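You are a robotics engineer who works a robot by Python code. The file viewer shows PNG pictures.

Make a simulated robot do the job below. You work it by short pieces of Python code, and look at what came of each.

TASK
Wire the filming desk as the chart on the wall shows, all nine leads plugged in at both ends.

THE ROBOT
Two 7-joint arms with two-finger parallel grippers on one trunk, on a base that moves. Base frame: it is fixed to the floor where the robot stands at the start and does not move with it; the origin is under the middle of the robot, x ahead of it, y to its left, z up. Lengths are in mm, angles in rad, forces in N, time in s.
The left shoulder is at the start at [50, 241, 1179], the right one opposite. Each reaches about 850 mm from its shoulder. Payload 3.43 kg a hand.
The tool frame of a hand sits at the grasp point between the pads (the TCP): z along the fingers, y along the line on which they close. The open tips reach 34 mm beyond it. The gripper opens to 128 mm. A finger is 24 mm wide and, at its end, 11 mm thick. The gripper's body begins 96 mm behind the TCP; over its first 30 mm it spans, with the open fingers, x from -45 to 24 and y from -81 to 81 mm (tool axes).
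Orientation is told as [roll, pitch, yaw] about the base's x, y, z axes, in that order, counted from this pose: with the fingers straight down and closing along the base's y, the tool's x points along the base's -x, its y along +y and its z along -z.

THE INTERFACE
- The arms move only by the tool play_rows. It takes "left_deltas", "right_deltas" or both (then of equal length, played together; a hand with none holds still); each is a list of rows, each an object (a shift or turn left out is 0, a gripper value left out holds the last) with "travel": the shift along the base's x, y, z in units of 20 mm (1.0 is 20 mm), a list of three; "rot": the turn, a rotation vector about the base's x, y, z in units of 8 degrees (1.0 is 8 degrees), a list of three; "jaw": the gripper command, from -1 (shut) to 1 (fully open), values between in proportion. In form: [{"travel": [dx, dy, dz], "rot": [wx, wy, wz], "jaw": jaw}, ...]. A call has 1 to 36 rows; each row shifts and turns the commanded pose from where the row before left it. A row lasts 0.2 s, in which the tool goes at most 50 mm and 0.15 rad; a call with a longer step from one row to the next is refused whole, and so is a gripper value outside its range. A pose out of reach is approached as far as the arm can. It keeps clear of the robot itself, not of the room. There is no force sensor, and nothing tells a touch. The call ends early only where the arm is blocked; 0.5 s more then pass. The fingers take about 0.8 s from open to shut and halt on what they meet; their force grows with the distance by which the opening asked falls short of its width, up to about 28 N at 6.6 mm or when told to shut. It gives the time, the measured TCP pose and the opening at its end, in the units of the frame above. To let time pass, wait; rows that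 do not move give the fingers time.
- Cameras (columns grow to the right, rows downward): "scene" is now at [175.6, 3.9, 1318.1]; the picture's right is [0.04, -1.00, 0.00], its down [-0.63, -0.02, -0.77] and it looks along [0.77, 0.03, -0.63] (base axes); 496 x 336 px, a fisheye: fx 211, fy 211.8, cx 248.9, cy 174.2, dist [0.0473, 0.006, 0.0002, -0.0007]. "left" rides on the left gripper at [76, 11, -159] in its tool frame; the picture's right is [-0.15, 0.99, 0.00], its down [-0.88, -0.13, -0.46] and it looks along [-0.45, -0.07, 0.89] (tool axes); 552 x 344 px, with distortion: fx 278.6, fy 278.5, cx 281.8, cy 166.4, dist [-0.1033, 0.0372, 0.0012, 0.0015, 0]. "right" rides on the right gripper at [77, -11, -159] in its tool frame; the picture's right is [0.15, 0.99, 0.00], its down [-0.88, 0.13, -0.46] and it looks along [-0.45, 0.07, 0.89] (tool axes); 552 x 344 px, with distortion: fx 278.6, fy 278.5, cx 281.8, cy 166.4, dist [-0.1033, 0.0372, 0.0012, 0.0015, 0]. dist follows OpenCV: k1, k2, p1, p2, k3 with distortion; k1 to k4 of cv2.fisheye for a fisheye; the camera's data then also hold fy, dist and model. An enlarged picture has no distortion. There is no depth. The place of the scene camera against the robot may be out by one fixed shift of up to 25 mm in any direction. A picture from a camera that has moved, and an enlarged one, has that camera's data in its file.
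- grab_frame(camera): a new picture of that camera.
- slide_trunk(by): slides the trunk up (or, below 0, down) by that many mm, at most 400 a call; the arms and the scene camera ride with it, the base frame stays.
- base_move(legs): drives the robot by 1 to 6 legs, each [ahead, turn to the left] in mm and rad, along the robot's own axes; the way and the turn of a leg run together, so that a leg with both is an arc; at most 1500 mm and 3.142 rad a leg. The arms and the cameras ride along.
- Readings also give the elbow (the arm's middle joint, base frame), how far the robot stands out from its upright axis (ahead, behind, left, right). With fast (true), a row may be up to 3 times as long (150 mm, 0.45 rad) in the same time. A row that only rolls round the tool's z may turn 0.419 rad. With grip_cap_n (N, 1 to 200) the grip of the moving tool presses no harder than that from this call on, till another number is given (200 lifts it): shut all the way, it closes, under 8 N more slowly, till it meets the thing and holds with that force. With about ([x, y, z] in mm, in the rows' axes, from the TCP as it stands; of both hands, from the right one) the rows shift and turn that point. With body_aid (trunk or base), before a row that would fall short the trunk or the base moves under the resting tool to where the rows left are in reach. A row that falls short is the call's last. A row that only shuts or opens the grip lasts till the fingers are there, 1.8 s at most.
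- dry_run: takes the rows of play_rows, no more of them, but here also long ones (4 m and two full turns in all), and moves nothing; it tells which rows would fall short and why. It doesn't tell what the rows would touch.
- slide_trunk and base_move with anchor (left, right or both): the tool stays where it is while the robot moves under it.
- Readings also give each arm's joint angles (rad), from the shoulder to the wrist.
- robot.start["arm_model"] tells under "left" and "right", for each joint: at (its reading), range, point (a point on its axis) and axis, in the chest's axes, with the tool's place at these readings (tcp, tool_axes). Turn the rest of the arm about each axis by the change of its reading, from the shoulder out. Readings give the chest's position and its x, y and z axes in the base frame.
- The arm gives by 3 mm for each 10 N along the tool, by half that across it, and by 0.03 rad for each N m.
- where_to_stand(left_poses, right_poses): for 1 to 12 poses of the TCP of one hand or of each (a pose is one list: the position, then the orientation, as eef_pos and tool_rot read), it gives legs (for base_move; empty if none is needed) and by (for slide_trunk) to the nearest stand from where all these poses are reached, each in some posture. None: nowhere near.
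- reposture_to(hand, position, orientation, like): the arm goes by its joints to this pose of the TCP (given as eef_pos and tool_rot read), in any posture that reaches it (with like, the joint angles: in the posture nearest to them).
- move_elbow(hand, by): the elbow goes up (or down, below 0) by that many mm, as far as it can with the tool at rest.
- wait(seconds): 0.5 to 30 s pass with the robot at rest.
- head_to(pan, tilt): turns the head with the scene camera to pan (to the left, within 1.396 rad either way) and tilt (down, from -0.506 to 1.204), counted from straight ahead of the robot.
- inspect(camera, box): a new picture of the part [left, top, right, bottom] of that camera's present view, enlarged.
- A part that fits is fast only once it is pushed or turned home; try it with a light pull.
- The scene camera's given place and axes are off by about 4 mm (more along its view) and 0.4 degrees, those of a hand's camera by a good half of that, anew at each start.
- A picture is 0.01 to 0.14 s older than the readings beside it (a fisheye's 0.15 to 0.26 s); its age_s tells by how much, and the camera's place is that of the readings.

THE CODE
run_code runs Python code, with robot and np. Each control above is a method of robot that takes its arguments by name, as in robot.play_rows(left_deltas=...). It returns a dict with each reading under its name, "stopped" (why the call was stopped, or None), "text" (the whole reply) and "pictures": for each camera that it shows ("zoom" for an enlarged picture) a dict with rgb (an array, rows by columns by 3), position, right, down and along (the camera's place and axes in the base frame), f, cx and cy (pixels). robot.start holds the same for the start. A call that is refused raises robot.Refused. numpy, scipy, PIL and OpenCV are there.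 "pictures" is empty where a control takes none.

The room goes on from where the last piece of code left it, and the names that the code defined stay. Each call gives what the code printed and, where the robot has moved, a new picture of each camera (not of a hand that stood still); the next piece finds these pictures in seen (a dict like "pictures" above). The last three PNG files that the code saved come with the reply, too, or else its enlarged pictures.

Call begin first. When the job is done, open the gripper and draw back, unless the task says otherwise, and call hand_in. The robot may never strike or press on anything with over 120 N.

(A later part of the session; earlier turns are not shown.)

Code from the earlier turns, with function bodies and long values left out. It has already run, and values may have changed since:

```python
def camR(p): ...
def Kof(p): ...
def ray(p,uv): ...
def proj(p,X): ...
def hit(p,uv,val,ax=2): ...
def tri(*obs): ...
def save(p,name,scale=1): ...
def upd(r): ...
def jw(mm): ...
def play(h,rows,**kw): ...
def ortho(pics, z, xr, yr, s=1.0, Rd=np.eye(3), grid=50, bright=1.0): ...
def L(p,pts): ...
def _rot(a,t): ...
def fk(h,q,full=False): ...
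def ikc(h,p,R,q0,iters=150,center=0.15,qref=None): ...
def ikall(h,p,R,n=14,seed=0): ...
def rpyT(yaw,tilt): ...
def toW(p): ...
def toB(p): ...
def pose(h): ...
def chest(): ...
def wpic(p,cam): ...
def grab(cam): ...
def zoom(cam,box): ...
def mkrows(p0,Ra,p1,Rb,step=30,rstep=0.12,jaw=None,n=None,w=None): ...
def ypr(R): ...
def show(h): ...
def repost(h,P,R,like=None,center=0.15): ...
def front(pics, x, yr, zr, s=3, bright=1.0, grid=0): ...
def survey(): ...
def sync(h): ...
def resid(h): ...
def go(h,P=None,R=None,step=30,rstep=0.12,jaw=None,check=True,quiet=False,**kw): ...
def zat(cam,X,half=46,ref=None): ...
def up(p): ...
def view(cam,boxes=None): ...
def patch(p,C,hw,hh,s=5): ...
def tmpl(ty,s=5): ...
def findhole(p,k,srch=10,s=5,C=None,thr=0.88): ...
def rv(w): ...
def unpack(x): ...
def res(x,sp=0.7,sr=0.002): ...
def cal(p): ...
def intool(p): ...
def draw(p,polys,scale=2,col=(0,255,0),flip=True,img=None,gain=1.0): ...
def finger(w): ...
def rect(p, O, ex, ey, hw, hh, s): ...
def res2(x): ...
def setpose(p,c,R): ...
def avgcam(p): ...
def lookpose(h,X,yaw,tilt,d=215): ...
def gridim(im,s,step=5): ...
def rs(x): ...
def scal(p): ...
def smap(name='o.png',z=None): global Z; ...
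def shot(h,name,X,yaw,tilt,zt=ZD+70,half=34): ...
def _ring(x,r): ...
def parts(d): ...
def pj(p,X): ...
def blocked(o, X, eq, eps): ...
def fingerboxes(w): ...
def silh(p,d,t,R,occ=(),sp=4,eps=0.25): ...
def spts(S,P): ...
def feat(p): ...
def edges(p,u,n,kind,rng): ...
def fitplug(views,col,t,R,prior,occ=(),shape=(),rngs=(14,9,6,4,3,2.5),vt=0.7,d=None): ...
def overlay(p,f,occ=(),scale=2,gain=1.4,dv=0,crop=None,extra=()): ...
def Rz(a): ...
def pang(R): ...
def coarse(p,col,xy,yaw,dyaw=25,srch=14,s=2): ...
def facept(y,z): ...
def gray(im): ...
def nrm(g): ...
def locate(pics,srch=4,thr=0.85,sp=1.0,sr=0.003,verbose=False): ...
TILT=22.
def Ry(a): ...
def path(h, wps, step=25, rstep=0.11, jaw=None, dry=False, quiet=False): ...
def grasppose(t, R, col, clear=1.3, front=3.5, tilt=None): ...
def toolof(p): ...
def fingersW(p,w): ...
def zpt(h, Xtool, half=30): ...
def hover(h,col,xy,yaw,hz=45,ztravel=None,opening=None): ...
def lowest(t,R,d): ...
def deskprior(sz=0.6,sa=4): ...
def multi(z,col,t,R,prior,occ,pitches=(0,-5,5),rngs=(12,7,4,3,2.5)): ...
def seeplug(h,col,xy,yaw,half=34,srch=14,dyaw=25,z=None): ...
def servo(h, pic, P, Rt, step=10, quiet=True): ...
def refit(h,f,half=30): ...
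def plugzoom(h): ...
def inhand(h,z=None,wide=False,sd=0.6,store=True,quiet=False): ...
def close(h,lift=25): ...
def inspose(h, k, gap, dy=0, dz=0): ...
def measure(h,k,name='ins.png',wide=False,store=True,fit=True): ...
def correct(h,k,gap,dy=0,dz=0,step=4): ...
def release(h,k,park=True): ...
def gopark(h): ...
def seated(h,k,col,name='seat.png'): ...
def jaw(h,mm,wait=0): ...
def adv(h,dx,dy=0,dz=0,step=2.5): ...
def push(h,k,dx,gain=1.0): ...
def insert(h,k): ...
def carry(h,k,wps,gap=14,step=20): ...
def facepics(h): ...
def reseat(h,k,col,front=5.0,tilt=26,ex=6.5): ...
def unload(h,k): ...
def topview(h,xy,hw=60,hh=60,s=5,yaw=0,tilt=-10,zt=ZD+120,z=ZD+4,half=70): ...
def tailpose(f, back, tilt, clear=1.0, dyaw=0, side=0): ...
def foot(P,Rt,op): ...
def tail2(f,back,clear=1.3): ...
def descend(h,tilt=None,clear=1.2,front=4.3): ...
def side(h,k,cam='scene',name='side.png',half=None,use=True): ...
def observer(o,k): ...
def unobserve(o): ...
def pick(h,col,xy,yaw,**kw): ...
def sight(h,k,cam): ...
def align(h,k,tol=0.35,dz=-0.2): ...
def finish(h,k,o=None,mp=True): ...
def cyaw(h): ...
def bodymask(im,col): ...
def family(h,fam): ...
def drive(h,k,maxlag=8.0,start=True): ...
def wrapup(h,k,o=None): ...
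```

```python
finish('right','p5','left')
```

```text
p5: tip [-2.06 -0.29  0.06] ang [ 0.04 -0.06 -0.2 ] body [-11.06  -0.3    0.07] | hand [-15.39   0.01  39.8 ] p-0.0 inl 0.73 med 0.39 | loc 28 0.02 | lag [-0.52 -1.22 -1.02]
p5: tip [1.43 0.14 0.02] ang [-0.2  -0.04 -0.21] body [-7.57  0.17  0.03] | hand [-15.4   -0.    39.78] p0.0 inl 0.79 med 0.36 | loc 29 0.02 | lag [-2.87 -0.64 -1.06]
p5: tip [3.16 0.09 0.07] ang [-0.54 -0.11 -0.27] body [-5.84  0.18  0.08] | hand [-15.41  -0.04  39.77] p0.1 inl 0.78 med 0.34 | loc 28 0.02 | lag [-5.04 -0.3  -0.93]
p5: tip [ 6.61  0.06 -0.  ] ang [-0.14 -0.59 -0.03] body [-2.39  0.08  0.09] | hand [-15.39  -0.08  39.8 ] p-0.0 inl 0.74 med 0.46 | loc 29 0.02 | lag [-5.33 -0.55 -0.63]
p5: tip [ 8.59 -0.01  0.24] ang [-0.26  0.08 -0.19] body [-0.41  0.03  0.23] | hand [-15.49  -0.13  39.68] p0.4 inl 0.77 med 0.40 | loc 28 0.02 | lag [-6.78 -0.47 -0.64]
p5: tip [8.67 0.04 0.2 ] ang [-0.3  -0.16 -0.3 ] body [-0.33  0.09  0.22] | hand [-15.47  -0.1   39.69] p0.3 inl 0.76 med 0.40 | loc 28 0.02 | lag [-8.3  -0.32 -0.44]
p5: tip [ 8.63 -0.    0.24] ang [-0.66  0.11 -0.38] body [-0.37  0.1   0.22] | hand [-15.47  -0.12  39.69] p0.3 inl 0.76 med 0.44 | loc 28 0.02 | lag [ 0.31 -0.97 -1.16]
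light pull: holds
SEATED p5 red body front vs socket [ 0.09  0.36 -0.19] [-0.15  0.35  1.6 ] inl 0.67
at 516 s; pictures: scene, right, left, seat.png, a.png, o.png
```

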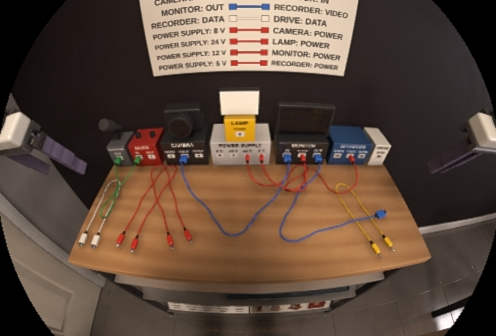

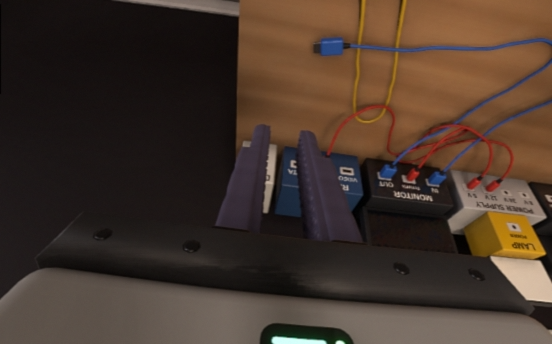

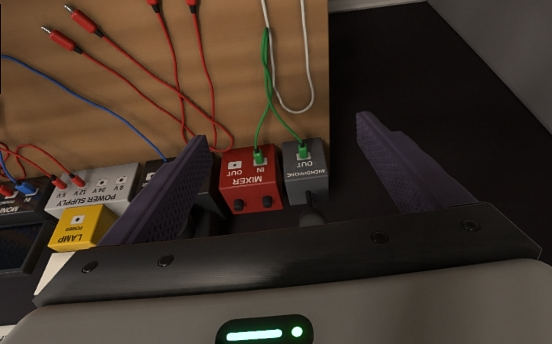

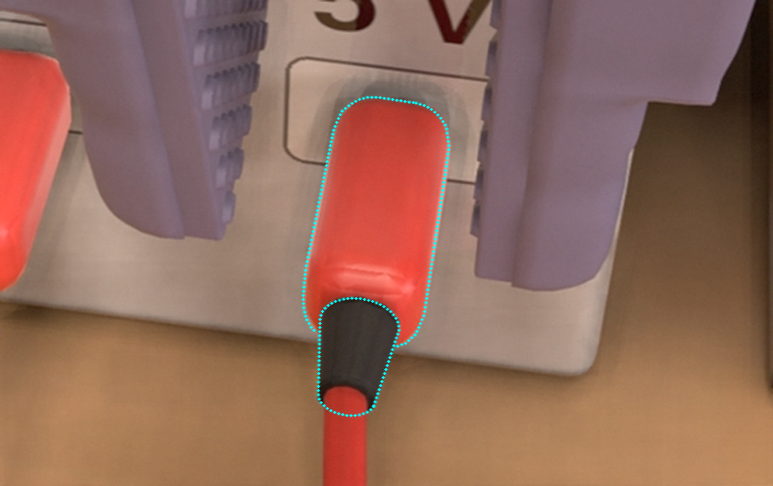

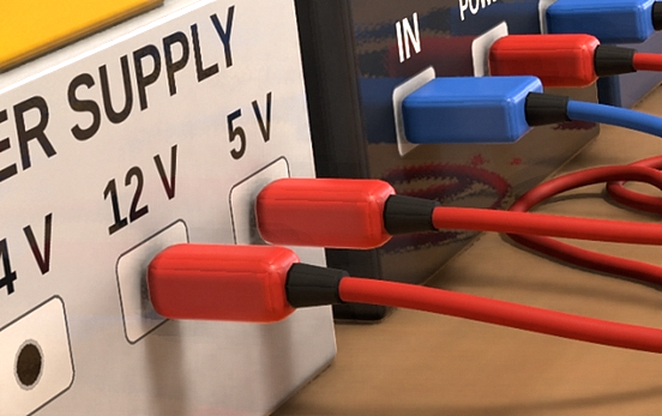

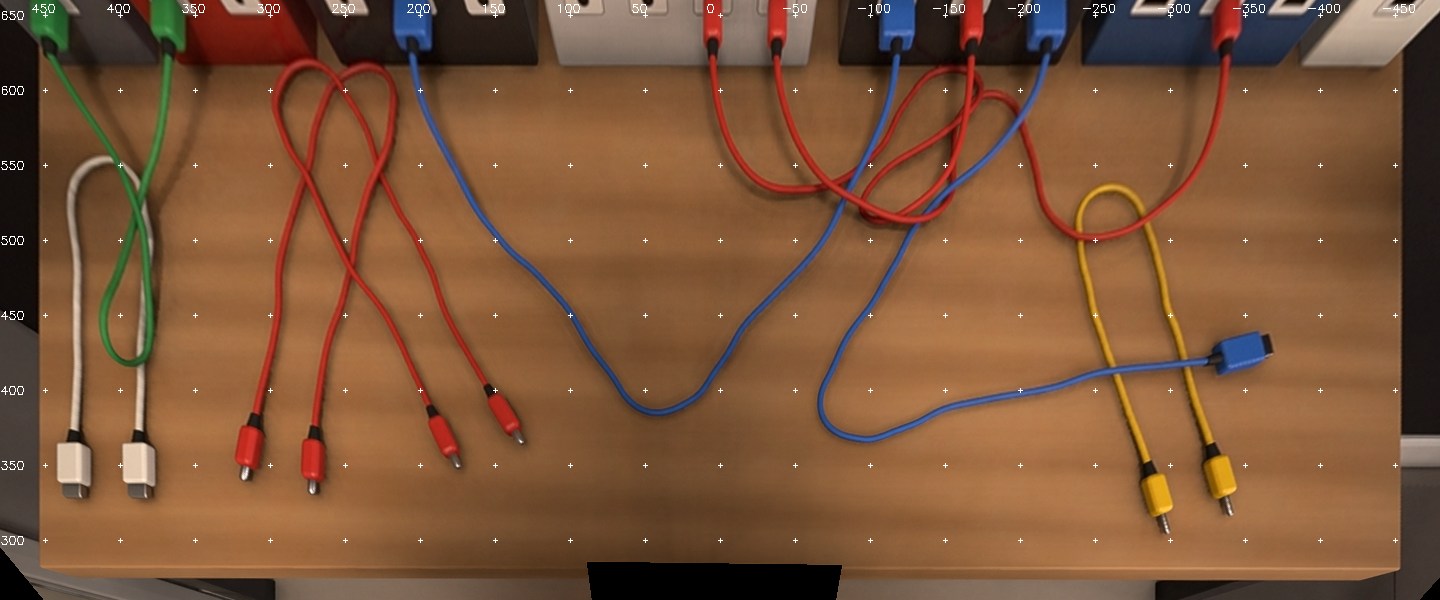

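```python
pick('right','blue',[425,-348],-77)
carry('right','rec_vid',[([450,-325,970],-55,TILT),([490,-280,975],-20,TILT),([525,-268,960],-3,TILT)])
observer('left','rec_vid'); print(sight('right','rec_vid','left'))
```

```text
right cmd [ 421.88 -334.49  944.32] [-77.  22.   0.] res [-0.95 -0.13 -1.02 -0.01  0.05  0.15] w 31.8 q [ 1.89  0.96 -2.01  2.04  1.39 -1.62  2.38]
plug blue score 0.9 [ 429.78 -359.27  867.61] [-75.68  -0.88  -0.19] inl 0.82 med 0.24
plug blue score 0.87 [ 430.91 -359.33  867.83] [-75.79  -0.66  -0.78] inl 0.8 med 0.28
plug blue score 0.76 [ 430.08 -359.96  866.64] [-75.68  -0.54  -0.03] inl 0.75 med 0.32
grasp error along,side,up [ 0.96  0.57 -0.34] corner over plug bottom 0.79 res [-0.4  -2.59 -1.63  0.21  0.09  0.15]
in tool [-13.73  -0.53  38.93] [ 0.16  0.21 -0.09]
in hand [-14.94  -0.15  39.45] [0.13 0.15 0.16] slip [ 1.32 -0.19 -0.01] inl 0.64 med 0.44 w 19.1
right cmd [ 571.23 -268.1   931.65] [ 0.03 21.85 -0.17] res [-0.8  -2.5  -2.15  0.21  0.13  0.12] w 19.1 q [ 1.81  0.84 -1.98  1.68  1.41 -1.07  0.89]
rec_vid: tip [-15.22  -2.52  -2.95] ang [-0.25  0.37  0.09] body [-24.22  -2.48  -3.01] | hand [-14.92  -0.17  39.83] p0.6 inl 0.77 med 0.47 | loc 26 0.02 | lag [-1.3  -2.63 -2.61]
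rec_vid: tip [-5.33  0.74  0.34] ang [-0.12  0.85  0.1 ] body [-14.33   0.76   0.21] | hand [-14.81  -0.18  39.17] p1.0 inl 0.75 med 0.43 | loc 26 0.02 | lag [-1.51 -1.52 -3.18]
side view: loc 30 0.04 moves it by [ 0.48  0.03 -0.42] ang [0.06 0.19 0.22] inl 0.87 med 0.31 n 50
rec_vid: tip [-5.    0.76  0.06] ang [-0.14  1.03  0.14] body [-13.99   0.78  -0.1 ] | hand [-15.01  -0.15  39.58] p1.2 inl 0.75 med 0.44 | loc 26 0.02 | lag [-1.51 -1.52 -3.18]
True
at 531 s; pictures: scene, right, left, held.png, side.png, ins.png
```

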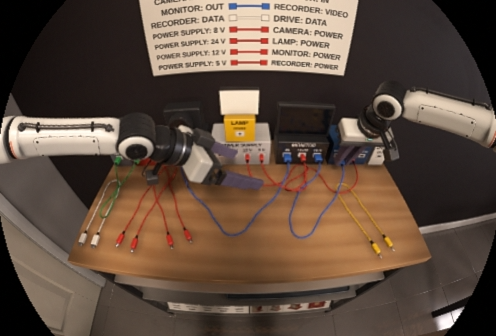

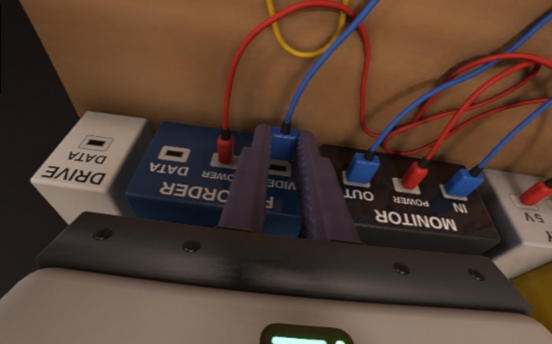

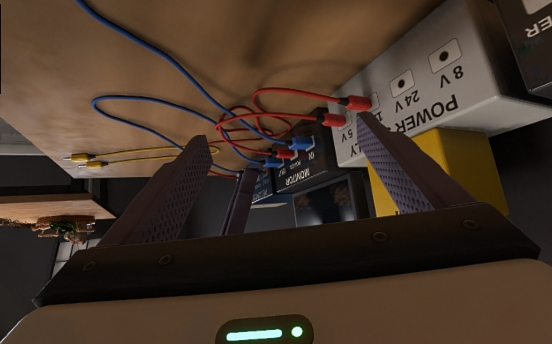

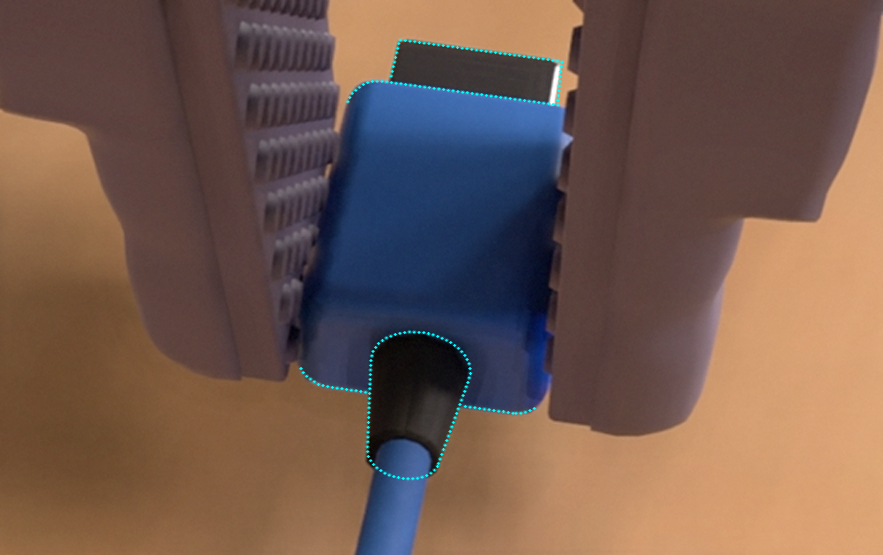

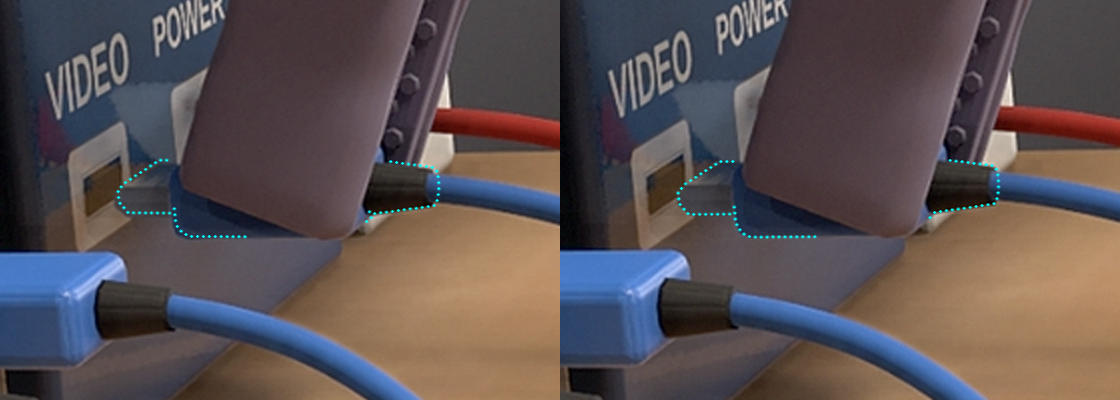

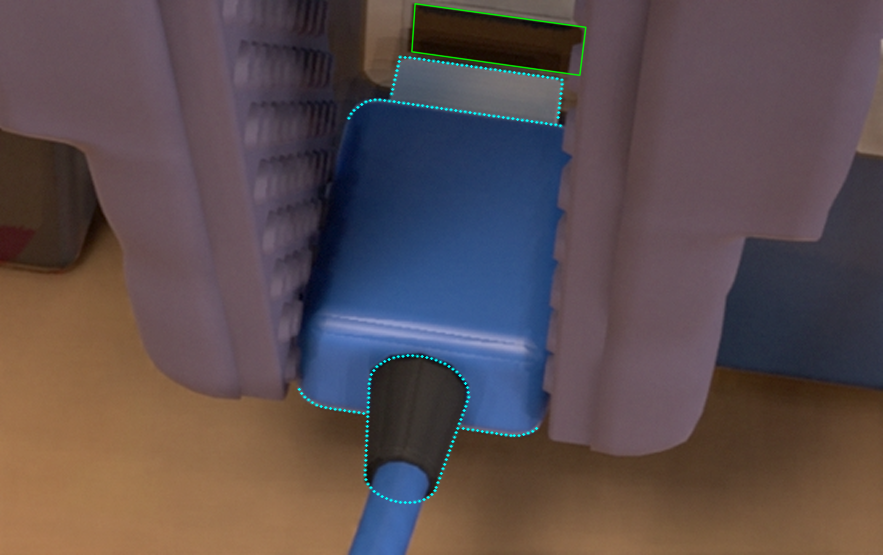

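```python
finish('right','rec_vid','left')
```

```text
rec_vid: tip [-2.93  0.06  0.18] ang [0.36 0.24 0.09] body [-11.93   0.     0.14] | hand [-15.03  -0.15  39.53] p1.4 inl 0.74 med 0.43 | loc 26 0.03 | lag [-2.27 -1.8  -2.93]
rec_vid: tip [-2.23  0.02 -0.14] ang [ 0.32 -0.3   0.09] body [-11.23  -0.03  -0.1 ] | hand [-15.02  -0.14  39.54] p1.4 inl 0.76 med 0.46 | loc 26 0.02 | lag [-1.3  -1.78 -2.61]
rec_vid: tip [1.63 0.12 0.33] ang [ 0.59 -1.11  0.04] body [-7.37  0.03  0.51] | hand [-14.91  -0.04  39.74] p0.7 inl 0.82 med 0.26 | loc 26 0.03 | lag [-3.35 -1.83 -1.69]
rec_vid: tip [3.75 0.17 0.31] ang [ 0.09 -1.28 -0.37] body [-5.25  0.16  0.51] | hand [-14.9   -0.06  39.76] p0.7 inl 0.83 med 0.29 | loc 26 0.03 | lag [-5.02 -1.5  -1.47]
rec_vid: tip [6.66 0.24 0.71] ang [ 0.13 -0.22 -0.16] body [-2.34  0.22  0.75] | hand [-15.04  -0.04  39.5 ] p1.4 inl 0.79 med 0.32 | loc 26 0.02 | lag [-6.14 -1.33 -1.5 ]
rec_vid: tip [8.59 0.39 0.25] ang [ 0.29 -0.85 -0.21] body [-0.41  0.34  0.38] | hand [-14.88   0.01  39.77] p0.6 inl 0.85 med 0.34 | loc 26 0.02 | lag [-7.51 -1.42 -1.56]
rec_vid: tip [8.58 0.36 0.18] ang [ 0.31 -1.14 -0.13] body [-0.42  0.32  0.36] | hand [-14.87  -0.01  39.79] p0.6 inl 0.85 med 0.34 | loc 26 0.02 | lag [-9.14 -1.54 -1.41]
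rec_vid: tip [8.6  0.41 0.23] ang [ 0.36 -0.93 -0.22] body [-0.4   0.35  0.38] | hand [-14.87   0.03  39.79] p0.6 inl 0.86 med 0.33 | loc 26 0.02 | lag [-0.41 -1.68 -2.71]
light pull: holds
SEATED rec_vid blue body front vs socket [-0.51  0.16  0.6 ] [ 0.02 -0.76 -0.8 ] inl 0.87
at 546 s; pictures: scene, right, left, seat.png, a.png, o.png
```

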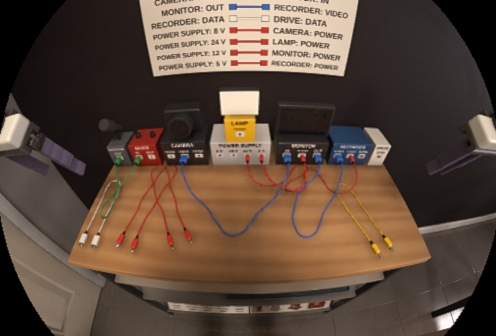

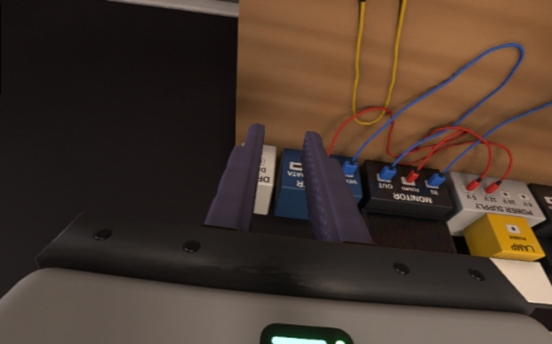

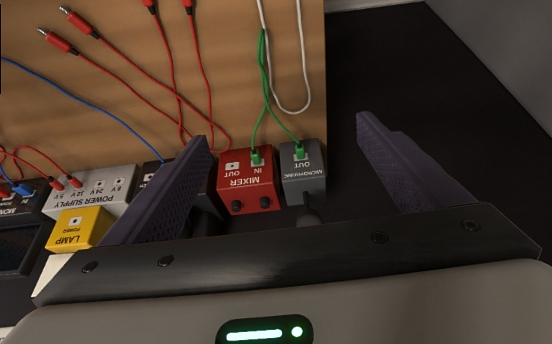

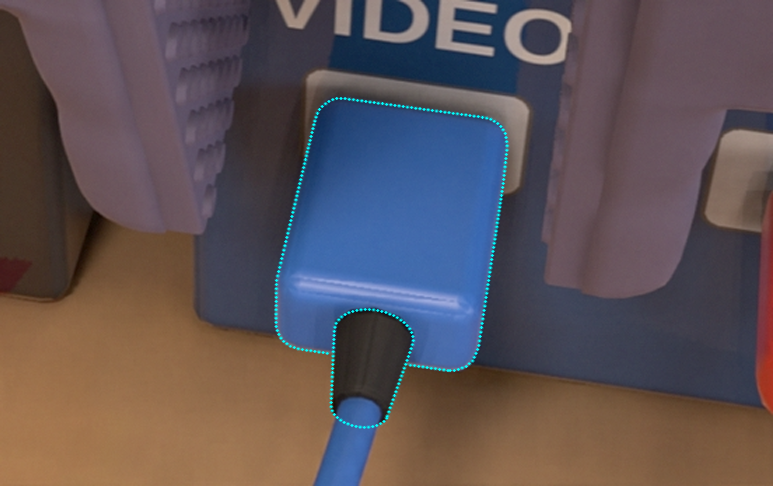

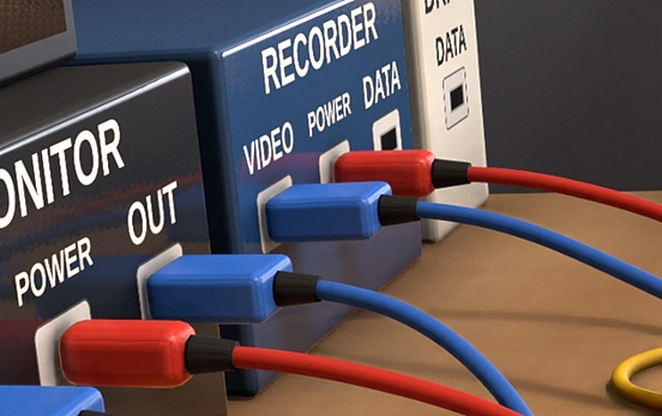

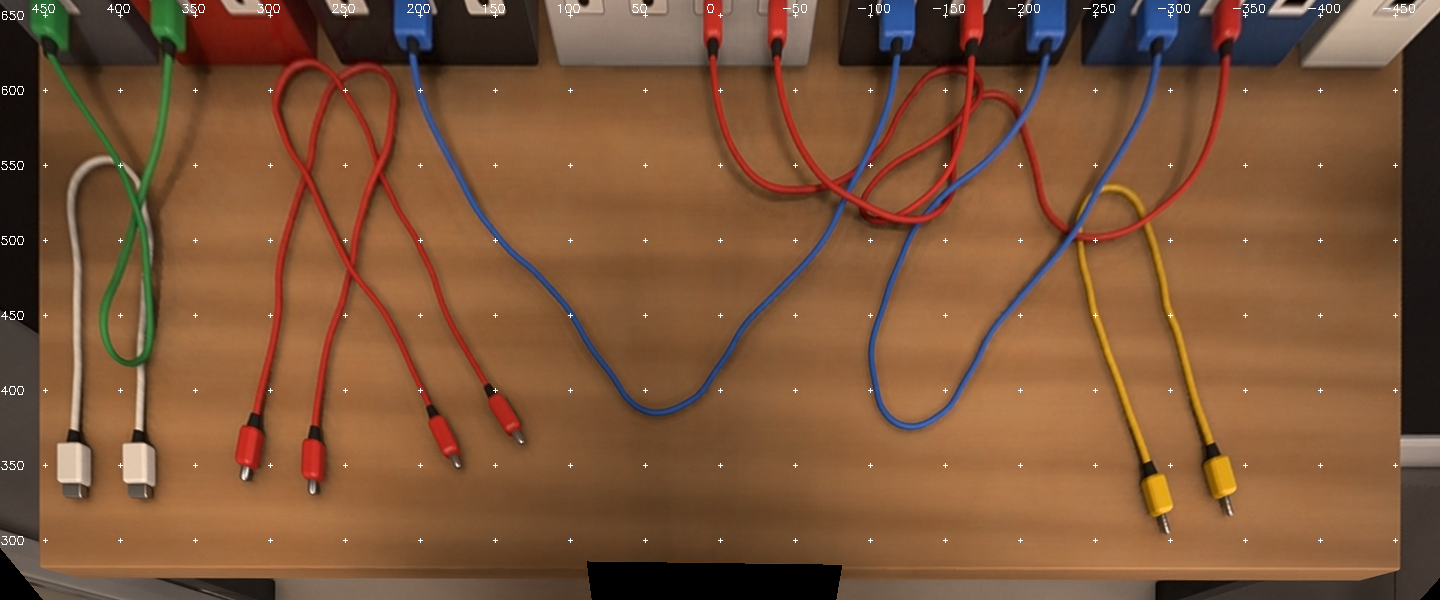

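```python
path('left',[([400,280,1020],-90,22)],quiet=True)
pick('left','red',[370,185],-155)
carry('left','p24',[([390,140,965],-115,TILT),([450,80,970],-60,TILT),([515,48,960],-12,TILT)])
observer('right','p24'); print(sight('left','p24','right'))
```

```text
left cmd [382.56 190.86 944.32] [-155.   22.    0.] res [ 3.65 -1.3  -0.42  0.22  0.17 -0.03] w 24.5 q [ 1.84  0.8  -1.97  1.78  2.1  -1.44 -1.84]
plug red score 0.85 [359.49 177.73 867.63] [-154.54   -0.57   -1.85] inl 0.88 med 0.25
plug red score 0.83 [359.3  177.88 867.39] [-154.54   -0.73   -1.99] inl 0.81 med 0.33
plug red score 0.81 [359.08 178.99 867.16] [-154.62   -0.89   -3.02] inl 0.78 med 0.32
grasp error along,side,up [-0.17  0.03 -1.11] corner over plug bottom 0.04 res [ 1.85  0.27  0.39  0.13 -0.12  0.02]
in tool [-15.03  -0.02  38.3 ] [-0.1  -0.63 -2.91]
in hand [-15.87   0.08  38.44] [-0.4   0.72 -0.02] slip [ 0.83  0.21 -0.24] inl 0.81 med 0.28 w 11.0
left cmd [570.52  45.27 930.66] [ 0.48 21.28  0.03] res [ 1.21  0.07  0.64  0.03 -0.09 -0.06] w 11.0 q [ 1.96  0.17 -2.19  1.48  1.64 -0.96  1.3 ]
p24: tip [-12.26  -0.16   0.99] ang [-0.35 -0.2  -0.11] body [-21.26  -0.11   1.02] | hand [-15.6   -0.13  38.75] p0.4 inl 0.77 med 0.31 | loc 26 0.02 | lag [1.81 0.09 1.35]
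p24: tip [-6.2  -0.79 -0.25] ang [ 0.38  0.42 -0.13] body [-15.2   -0.85  -0.32] | hand [-15.7   -0.04  38.39] p1.0 inl 0.75 med 0.39 | loc 26 0.03 | lag [ 0.75 -0.83  0.75]
side view: loc 29 0.05 moves it by [ 0.27 -0.01 -0.27] ang [ 0.51  0.51 -0.15] inl 0.64 med 0.24 n 43
p24: tip [-5.95 -0.84 -0.67] ang [ 0.32  0.23 -0.18] body [-14.95  -0.89  -0.7 ] | hand [-15.79  -0.08  38.85] p0.8 inl 0.80 med 0.34 | loc 26 0.03 | lag [ 0.75 -0.83  0.75]
True
at 567 s; pictures: scene, right, left, held.png, side.png, ins.png
```

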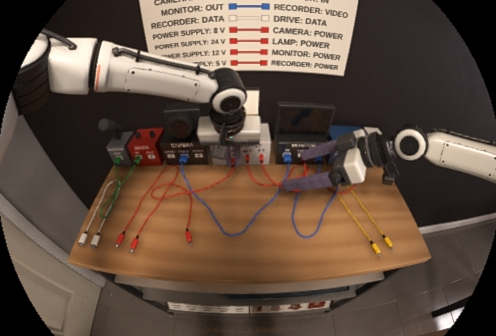

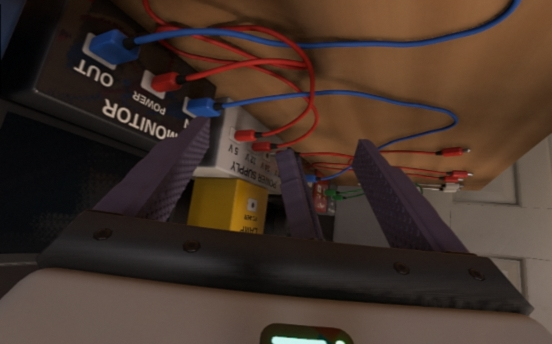

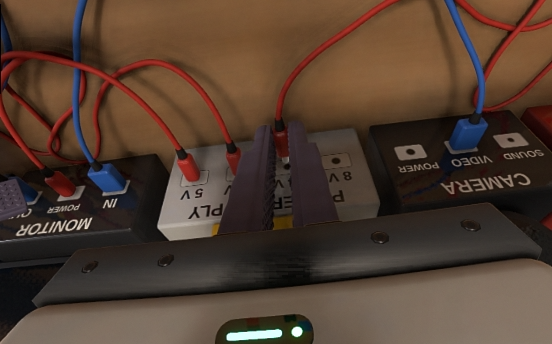

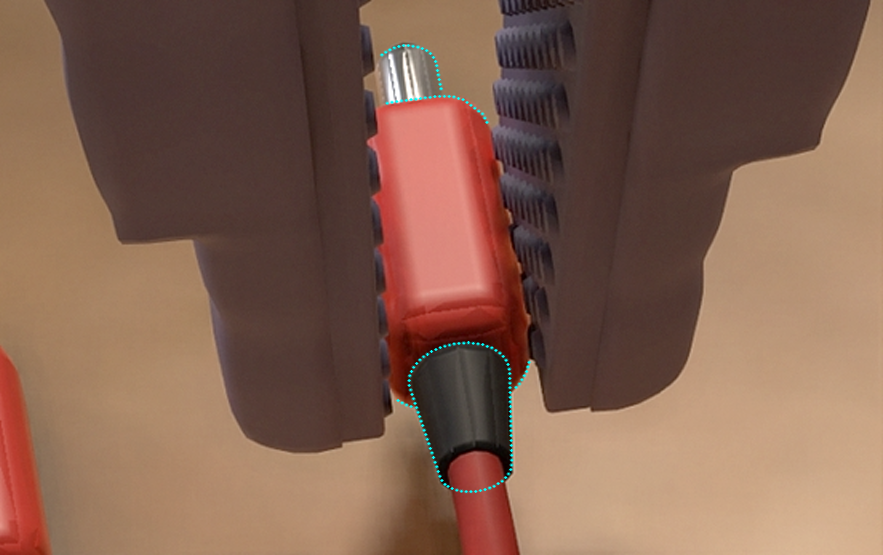

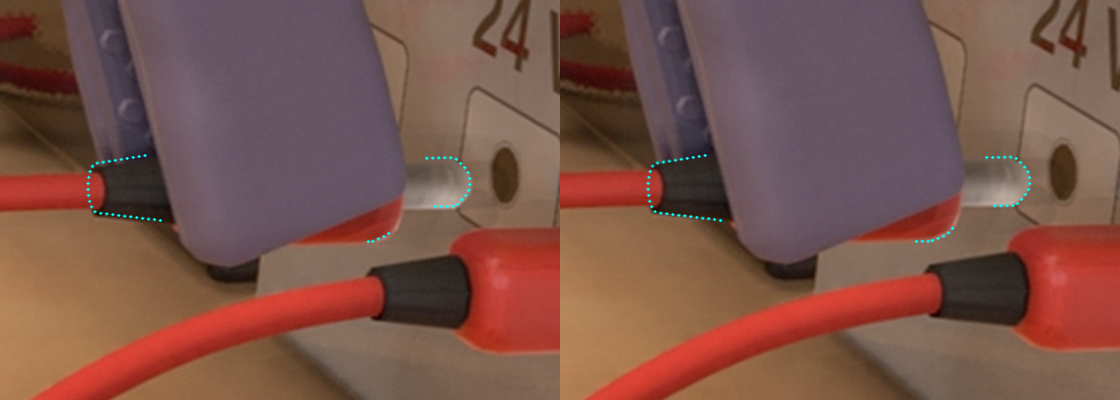

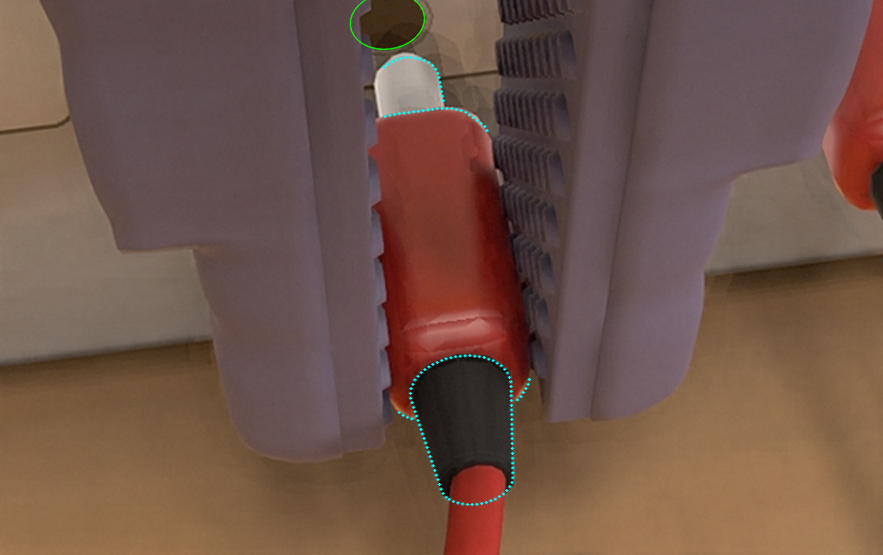

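```python
finish('left','p24','right')
```

```text
p24: tip [-2.19  1.17  0.71] ang [ 0.39  0.31 -0.01] body [-11.19   1.11   0.66] | hand [-15.93  -0.04  38.64] p1.4 inl 0.75 med 0.36 | loc 26 0.03 | lag [0.84 0.15 1.51]
p24: tip [-2.25 -0.23 -0.51] ang [ 0.39  0.27 -0.07] body [-11.25  -0.29  -0.55] | hand [-15.92  -0.01  38.67] p1.3 inl 0.75 med 0.36 | loc 23 0.03 | lag [ 0.78 -0.31  1.05]
p24: tip [ 1.35  0.02 -0.23] ang [ 0.42 -0.45 -0.01] body [-7.65 -0.04 -0.16] | hand [-15.76  -0.03  38.9 ] p0.7 inl 0.84 med 0.27 | loc 24 0.02 | lag [-1.58 -0.08  1.73]
p24: tip [ 3.08  0.03 -0.15] ang [ 0.03 -0.91  0.01] body [-5.92  0.02 -0.01] | hand [-15.77  -0.02  38.87] p0.7 inl 0.85 med 0.32 | loc 23 0.03 | lag [-3.62  0.01  2.05]
p24: tip [ 5.08  0.03 -0.2 ] ang [ 0.24 -0.99  0.18] body [-3.92 -0.01 -0.05] | hand [-15.77   0.01  38.89] p0.7 inl 0.85 med 0.32 | loc 24 0.02 | lag [-5.52 -0.22  2.13]
p24: tip [ 8.29  0.11 -0.06] ang [ 0.41 -0.49  0.38] body [-0.71  0.04  0.02] | hand [-15.83   0.07  38.8 ] p0.9 inl 0.80 med 0.33 | loc 23 0.03 | lag [-4.67 -0.4   2.08]
p24: tip [ 8.99  0.09 -0.09] ang [ 0.2  -0.56  0.37] body [-0.01  0.05 -0.  ] | hand [-15.83   0.05  38.81] p0.9 inl 0.82 med 0.32 | loc 24 0.02 | lag [-5.71 -0.41  2.12]
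p24: tip [ 8.98  0.05 -0.12] ang [ 0.03 -0.73  0.18] body [-0.02  0.04 -0.01] | hand [-15.82   0.06  38.81] p0.9 inl 0.80 med 0.31 | loc 23 0.03 | lag [-7.4  -0.33  2.24]
p24: tip [ 9.01  0.06 -0.04] ang [ 0.11 -0.35  0.2 ] body [0.01 0.05 0.02] | hand [-15.83   0.05  38.79] p1.0 inl 0.82 med 0.33 | loc 24 0.02 | lag [ 1.64 -0.33  0.89]
light pull: holds
SEATED p24 red body front vs socket [ 0.05 -0.03 -0.15] [ 0.1  -0.36 -3.2 ] inl 0.78
at 582 s; pictures: scene, right, left, seat.png, a.png, o.png
```

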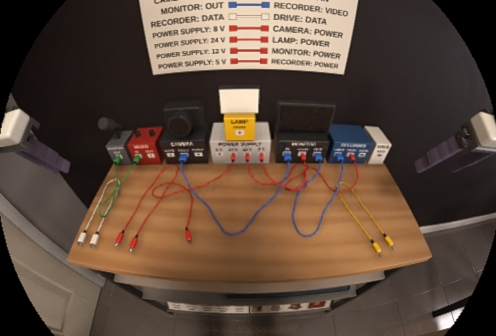

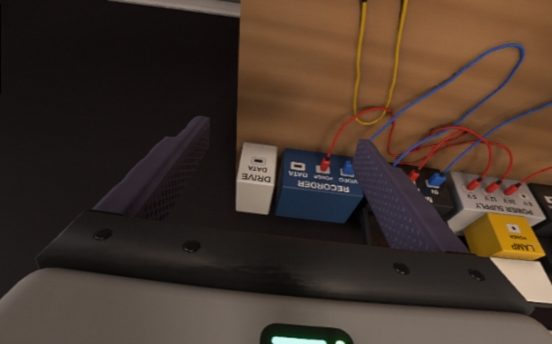

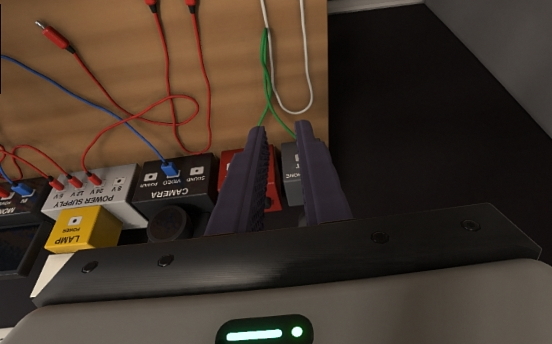

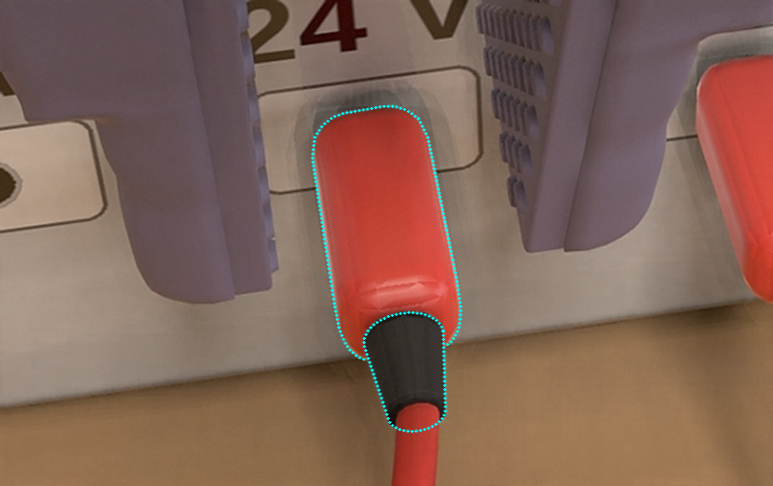

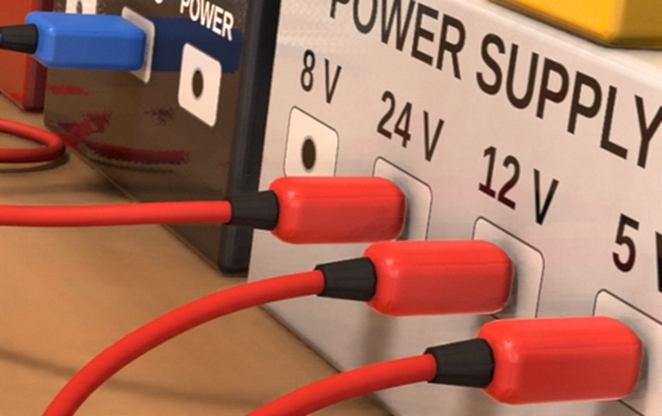

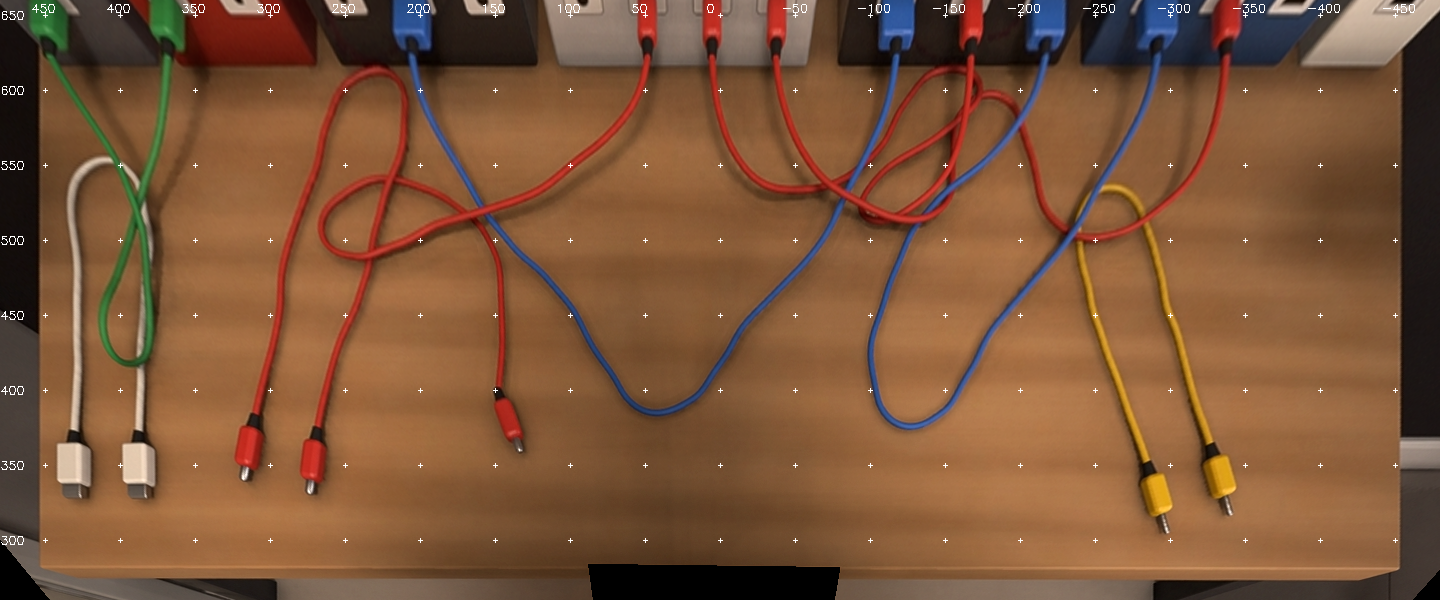

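```python
path('left',[([400,340,1020],-90,22)],quiet=True)
pick('left','red',[355,271],-182)
carry('left','cam_pow',[([385,240,965],-135,TILT),([445,180,975],-65,TILT),([515,150,965],-12,TILT)])
observer('right','cam_pow'); print(sight('left','cam_pow','right'))
```

```text
left cmd [368.85 270.52 944.32] [178.  22.   0.] res [-0.9  -1.28  0.48  0.22  0.11 -0.05] w 23.9 q [ 1.92  0.9  -2.07  1.82  2.   -1.58 -2.36]
plug red score 0.87 [340.45 273.1  867.44] [173.26  -0.43   0.42] inl 0.83 med 0.24
plug red score 0.84 [341.84 273.08 867.05] [173.24  -1.19  -3.39] inl 0.83 med 0.38
plug red score 0.83 [341.09 272.41 867.32] [173.24  -0.97  -0.49] inl 0.82 med 0.35
grasp error along,side,up [-0.42 -0.15 -0.74] corner over plug bottom 0.29 res [-0.55 -0.86 -0.73 -0.03 -0.3   0.09]
in tool [-15.12   0.19  38.74] [ 0.21 -0.81 -0.61]
in hand [-15.72   0.11  39.47] [-0.33 -0.65 -0.01] slip [ 0.84  0.22 -0.5 ] inl 0.82 med 0.43 w 10.9
left cmd [569.37 147.2  930.97] [ 0.43 22.65  0.  ] res [ 0.39 -0.39  0.93  0.15  0.14  0.34] w 10.9 q [ 1.94  0.48 -2.18  1.67  1.48 -0.97  1.24]
cam_pow: tip [-14.11  -1.42   0.42] ang [-0.01  0.24  0.03] body [-23.11  -1.41   0.39] | hand [-15.46  -0.04  39.17] p-0.3 inl 0.74 med 0.39 | loc 30 0.03 | lag [ 0.32 -1.42  0.28]
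cam_pow: tip [-4.75  0.16  0.56] ang [0.18 0.42 0.04] body [-13.75   0.13   0.5 ] | hand [-15.48   0.03  39.15] p-0.2 inl 0.77 med 0.42 | loc 32 0.03 | lag [ 0.37 -1.36  0.57]
side view: loc 25 0.02 moves it by [ 0.6  -0.04 -0.55] ang [0.27 0.22 0.11] inl 0.78 med 0.38 n 48
cam_pow: tip [-4.22  0.13  0.07] ang [0.19 0.56 0.05] body [-13.22   0.1   -0.02] | hand [-15.77  -0.01  39.84] p-0.1 inl 0.74 med 0.37 | loc 32 0.03 | lag [ 0.37 -1.36  0.57]
True
at 605 s; pictures: scene, right, left, held.png, side.png, ins.png
```

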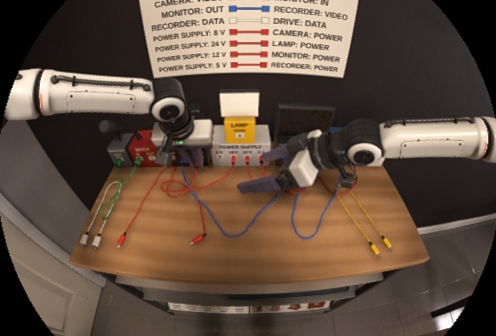

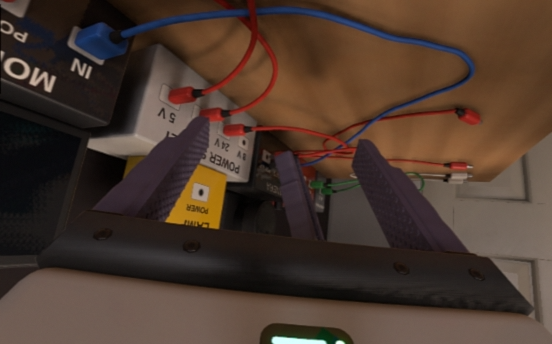

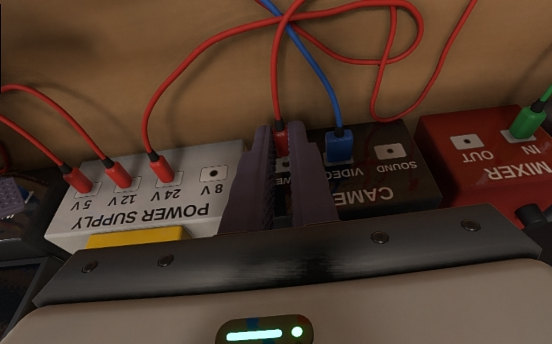

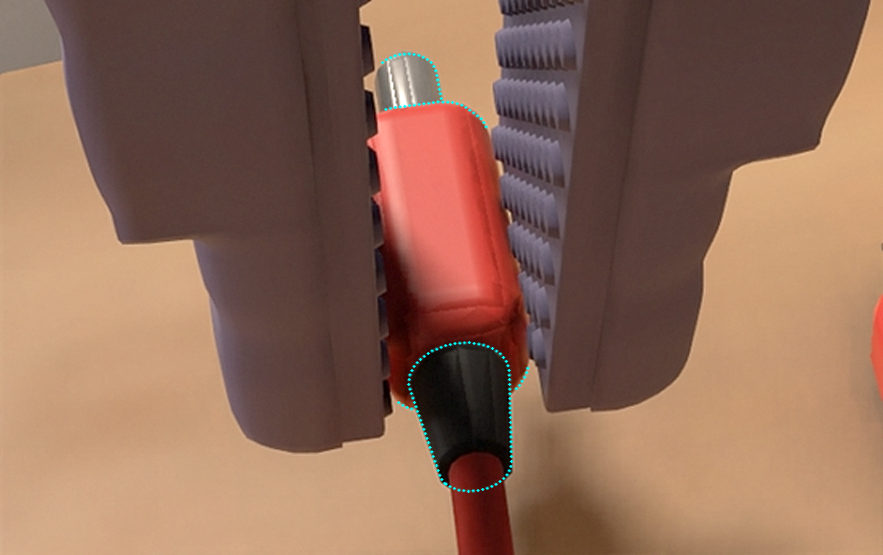

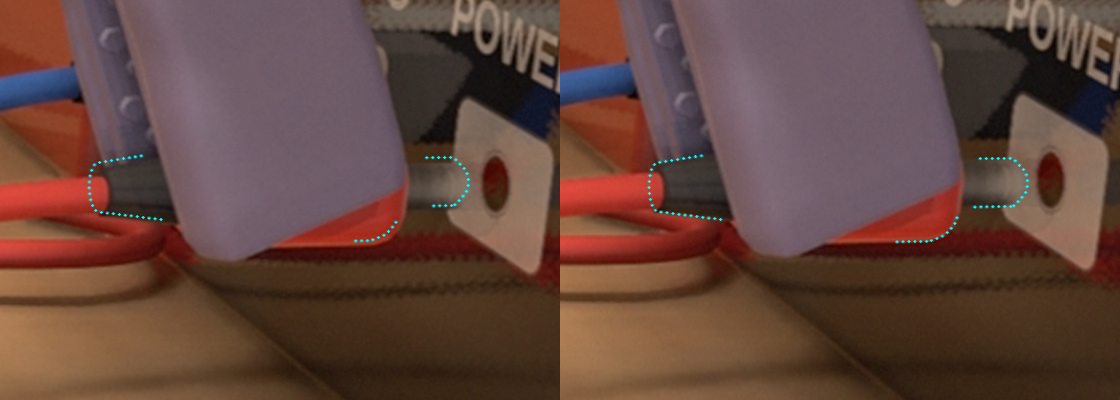

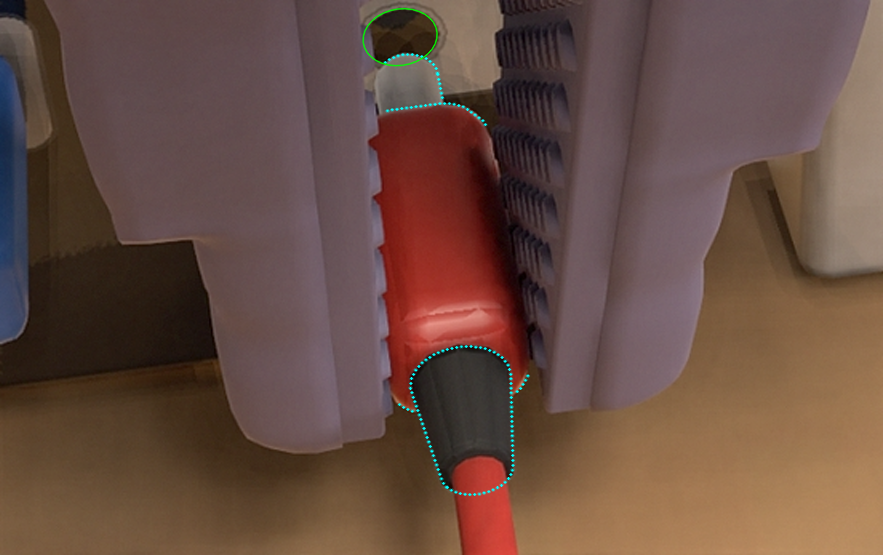

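```python
finish('left','cam_pow','right')
```

```text
cam_pow: tip [-2.34  0.18 -0.39] ang [ 0.22 -0.25  0.08] body [-11.34   0.14  -0.35] | hand [-15.75   0.01  39.84] p-0.1 inl 0.73 med 0.36 | loc 31 0.03 | lag [ 0.38 -1.37  0.56]
cam_pow: tip [ 1.39 -0.1  -0.13] ang [ 0.23 -1.32  0.14] body [-7.61 -0.13  0.08] | hand [-15.57   0.01  40.11] p-0.9 inl 0.84 med 0.30 | loc 30 0.02 | lag [-1.8  -1.66  1.46]
cam_pow: tip [ 3.17 -0.01 -0.12] ang [ 0.45 -1.38  0.21] body [-5.83 -0.08  0.1 ] | hand [-15.57   0.09  40.11] p-0.9 inl 0.87 med 0.32 | loc 30 0.02 | lag [-3.84 -1.85  1.68]
cam_pow: tip [ 4.8   0.   -0.16] ang [ 0.3  -1.26  0.12] body [-4.19 -0.05  0.04] | hand [-15.56   0.11  40.13] p-0.9 inl 0.88 med 0.34 | loc 31 0.02 | lag [-6.14 -1.83  1.72]
cam_pow: tip [ 8.67 -0.01 -0.15] ang [ 0.09 -1.14  0.01] body [-0.32 -0.02  0.03] | hand [-15.57   0.1   40.1 ] p-0.8 inl 0.83 med 0.26 | loc 31 0.02 | lag [-5.25 -1.65  1.8 ]
cam_pow: tip [ 8.75 -0.01 -0.17] ang [ 0.13 -1.14 -0.02] body [-0.25 -0.03  0.01] | hand [-15.55   0.1   40.12] p-0.9 inl 0.84 med 0.26 | loc 31 0.02 | lag [-6.9  -1.64  1.87]
cam_pow: tip [ 8.76  0.02 -0.14] ang [ 0.23 -1.1  -0.21] body [-0.24 -0.02  0.03] | hand [-15.56   0.11  40.11] p-0.8 inl 0.84 med 0.27 | loc 31 0.02 | lag [ 1.38 -1.3   0.56]
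light pull: holds
SEATED cam_pow red body front vs socket [-0.24 -0.11  0.02] [ 0.05 -1.03  1.74] inl 0.81
at 619 s; pictures: scene, right, left, seat.png, a.png, o.png
```

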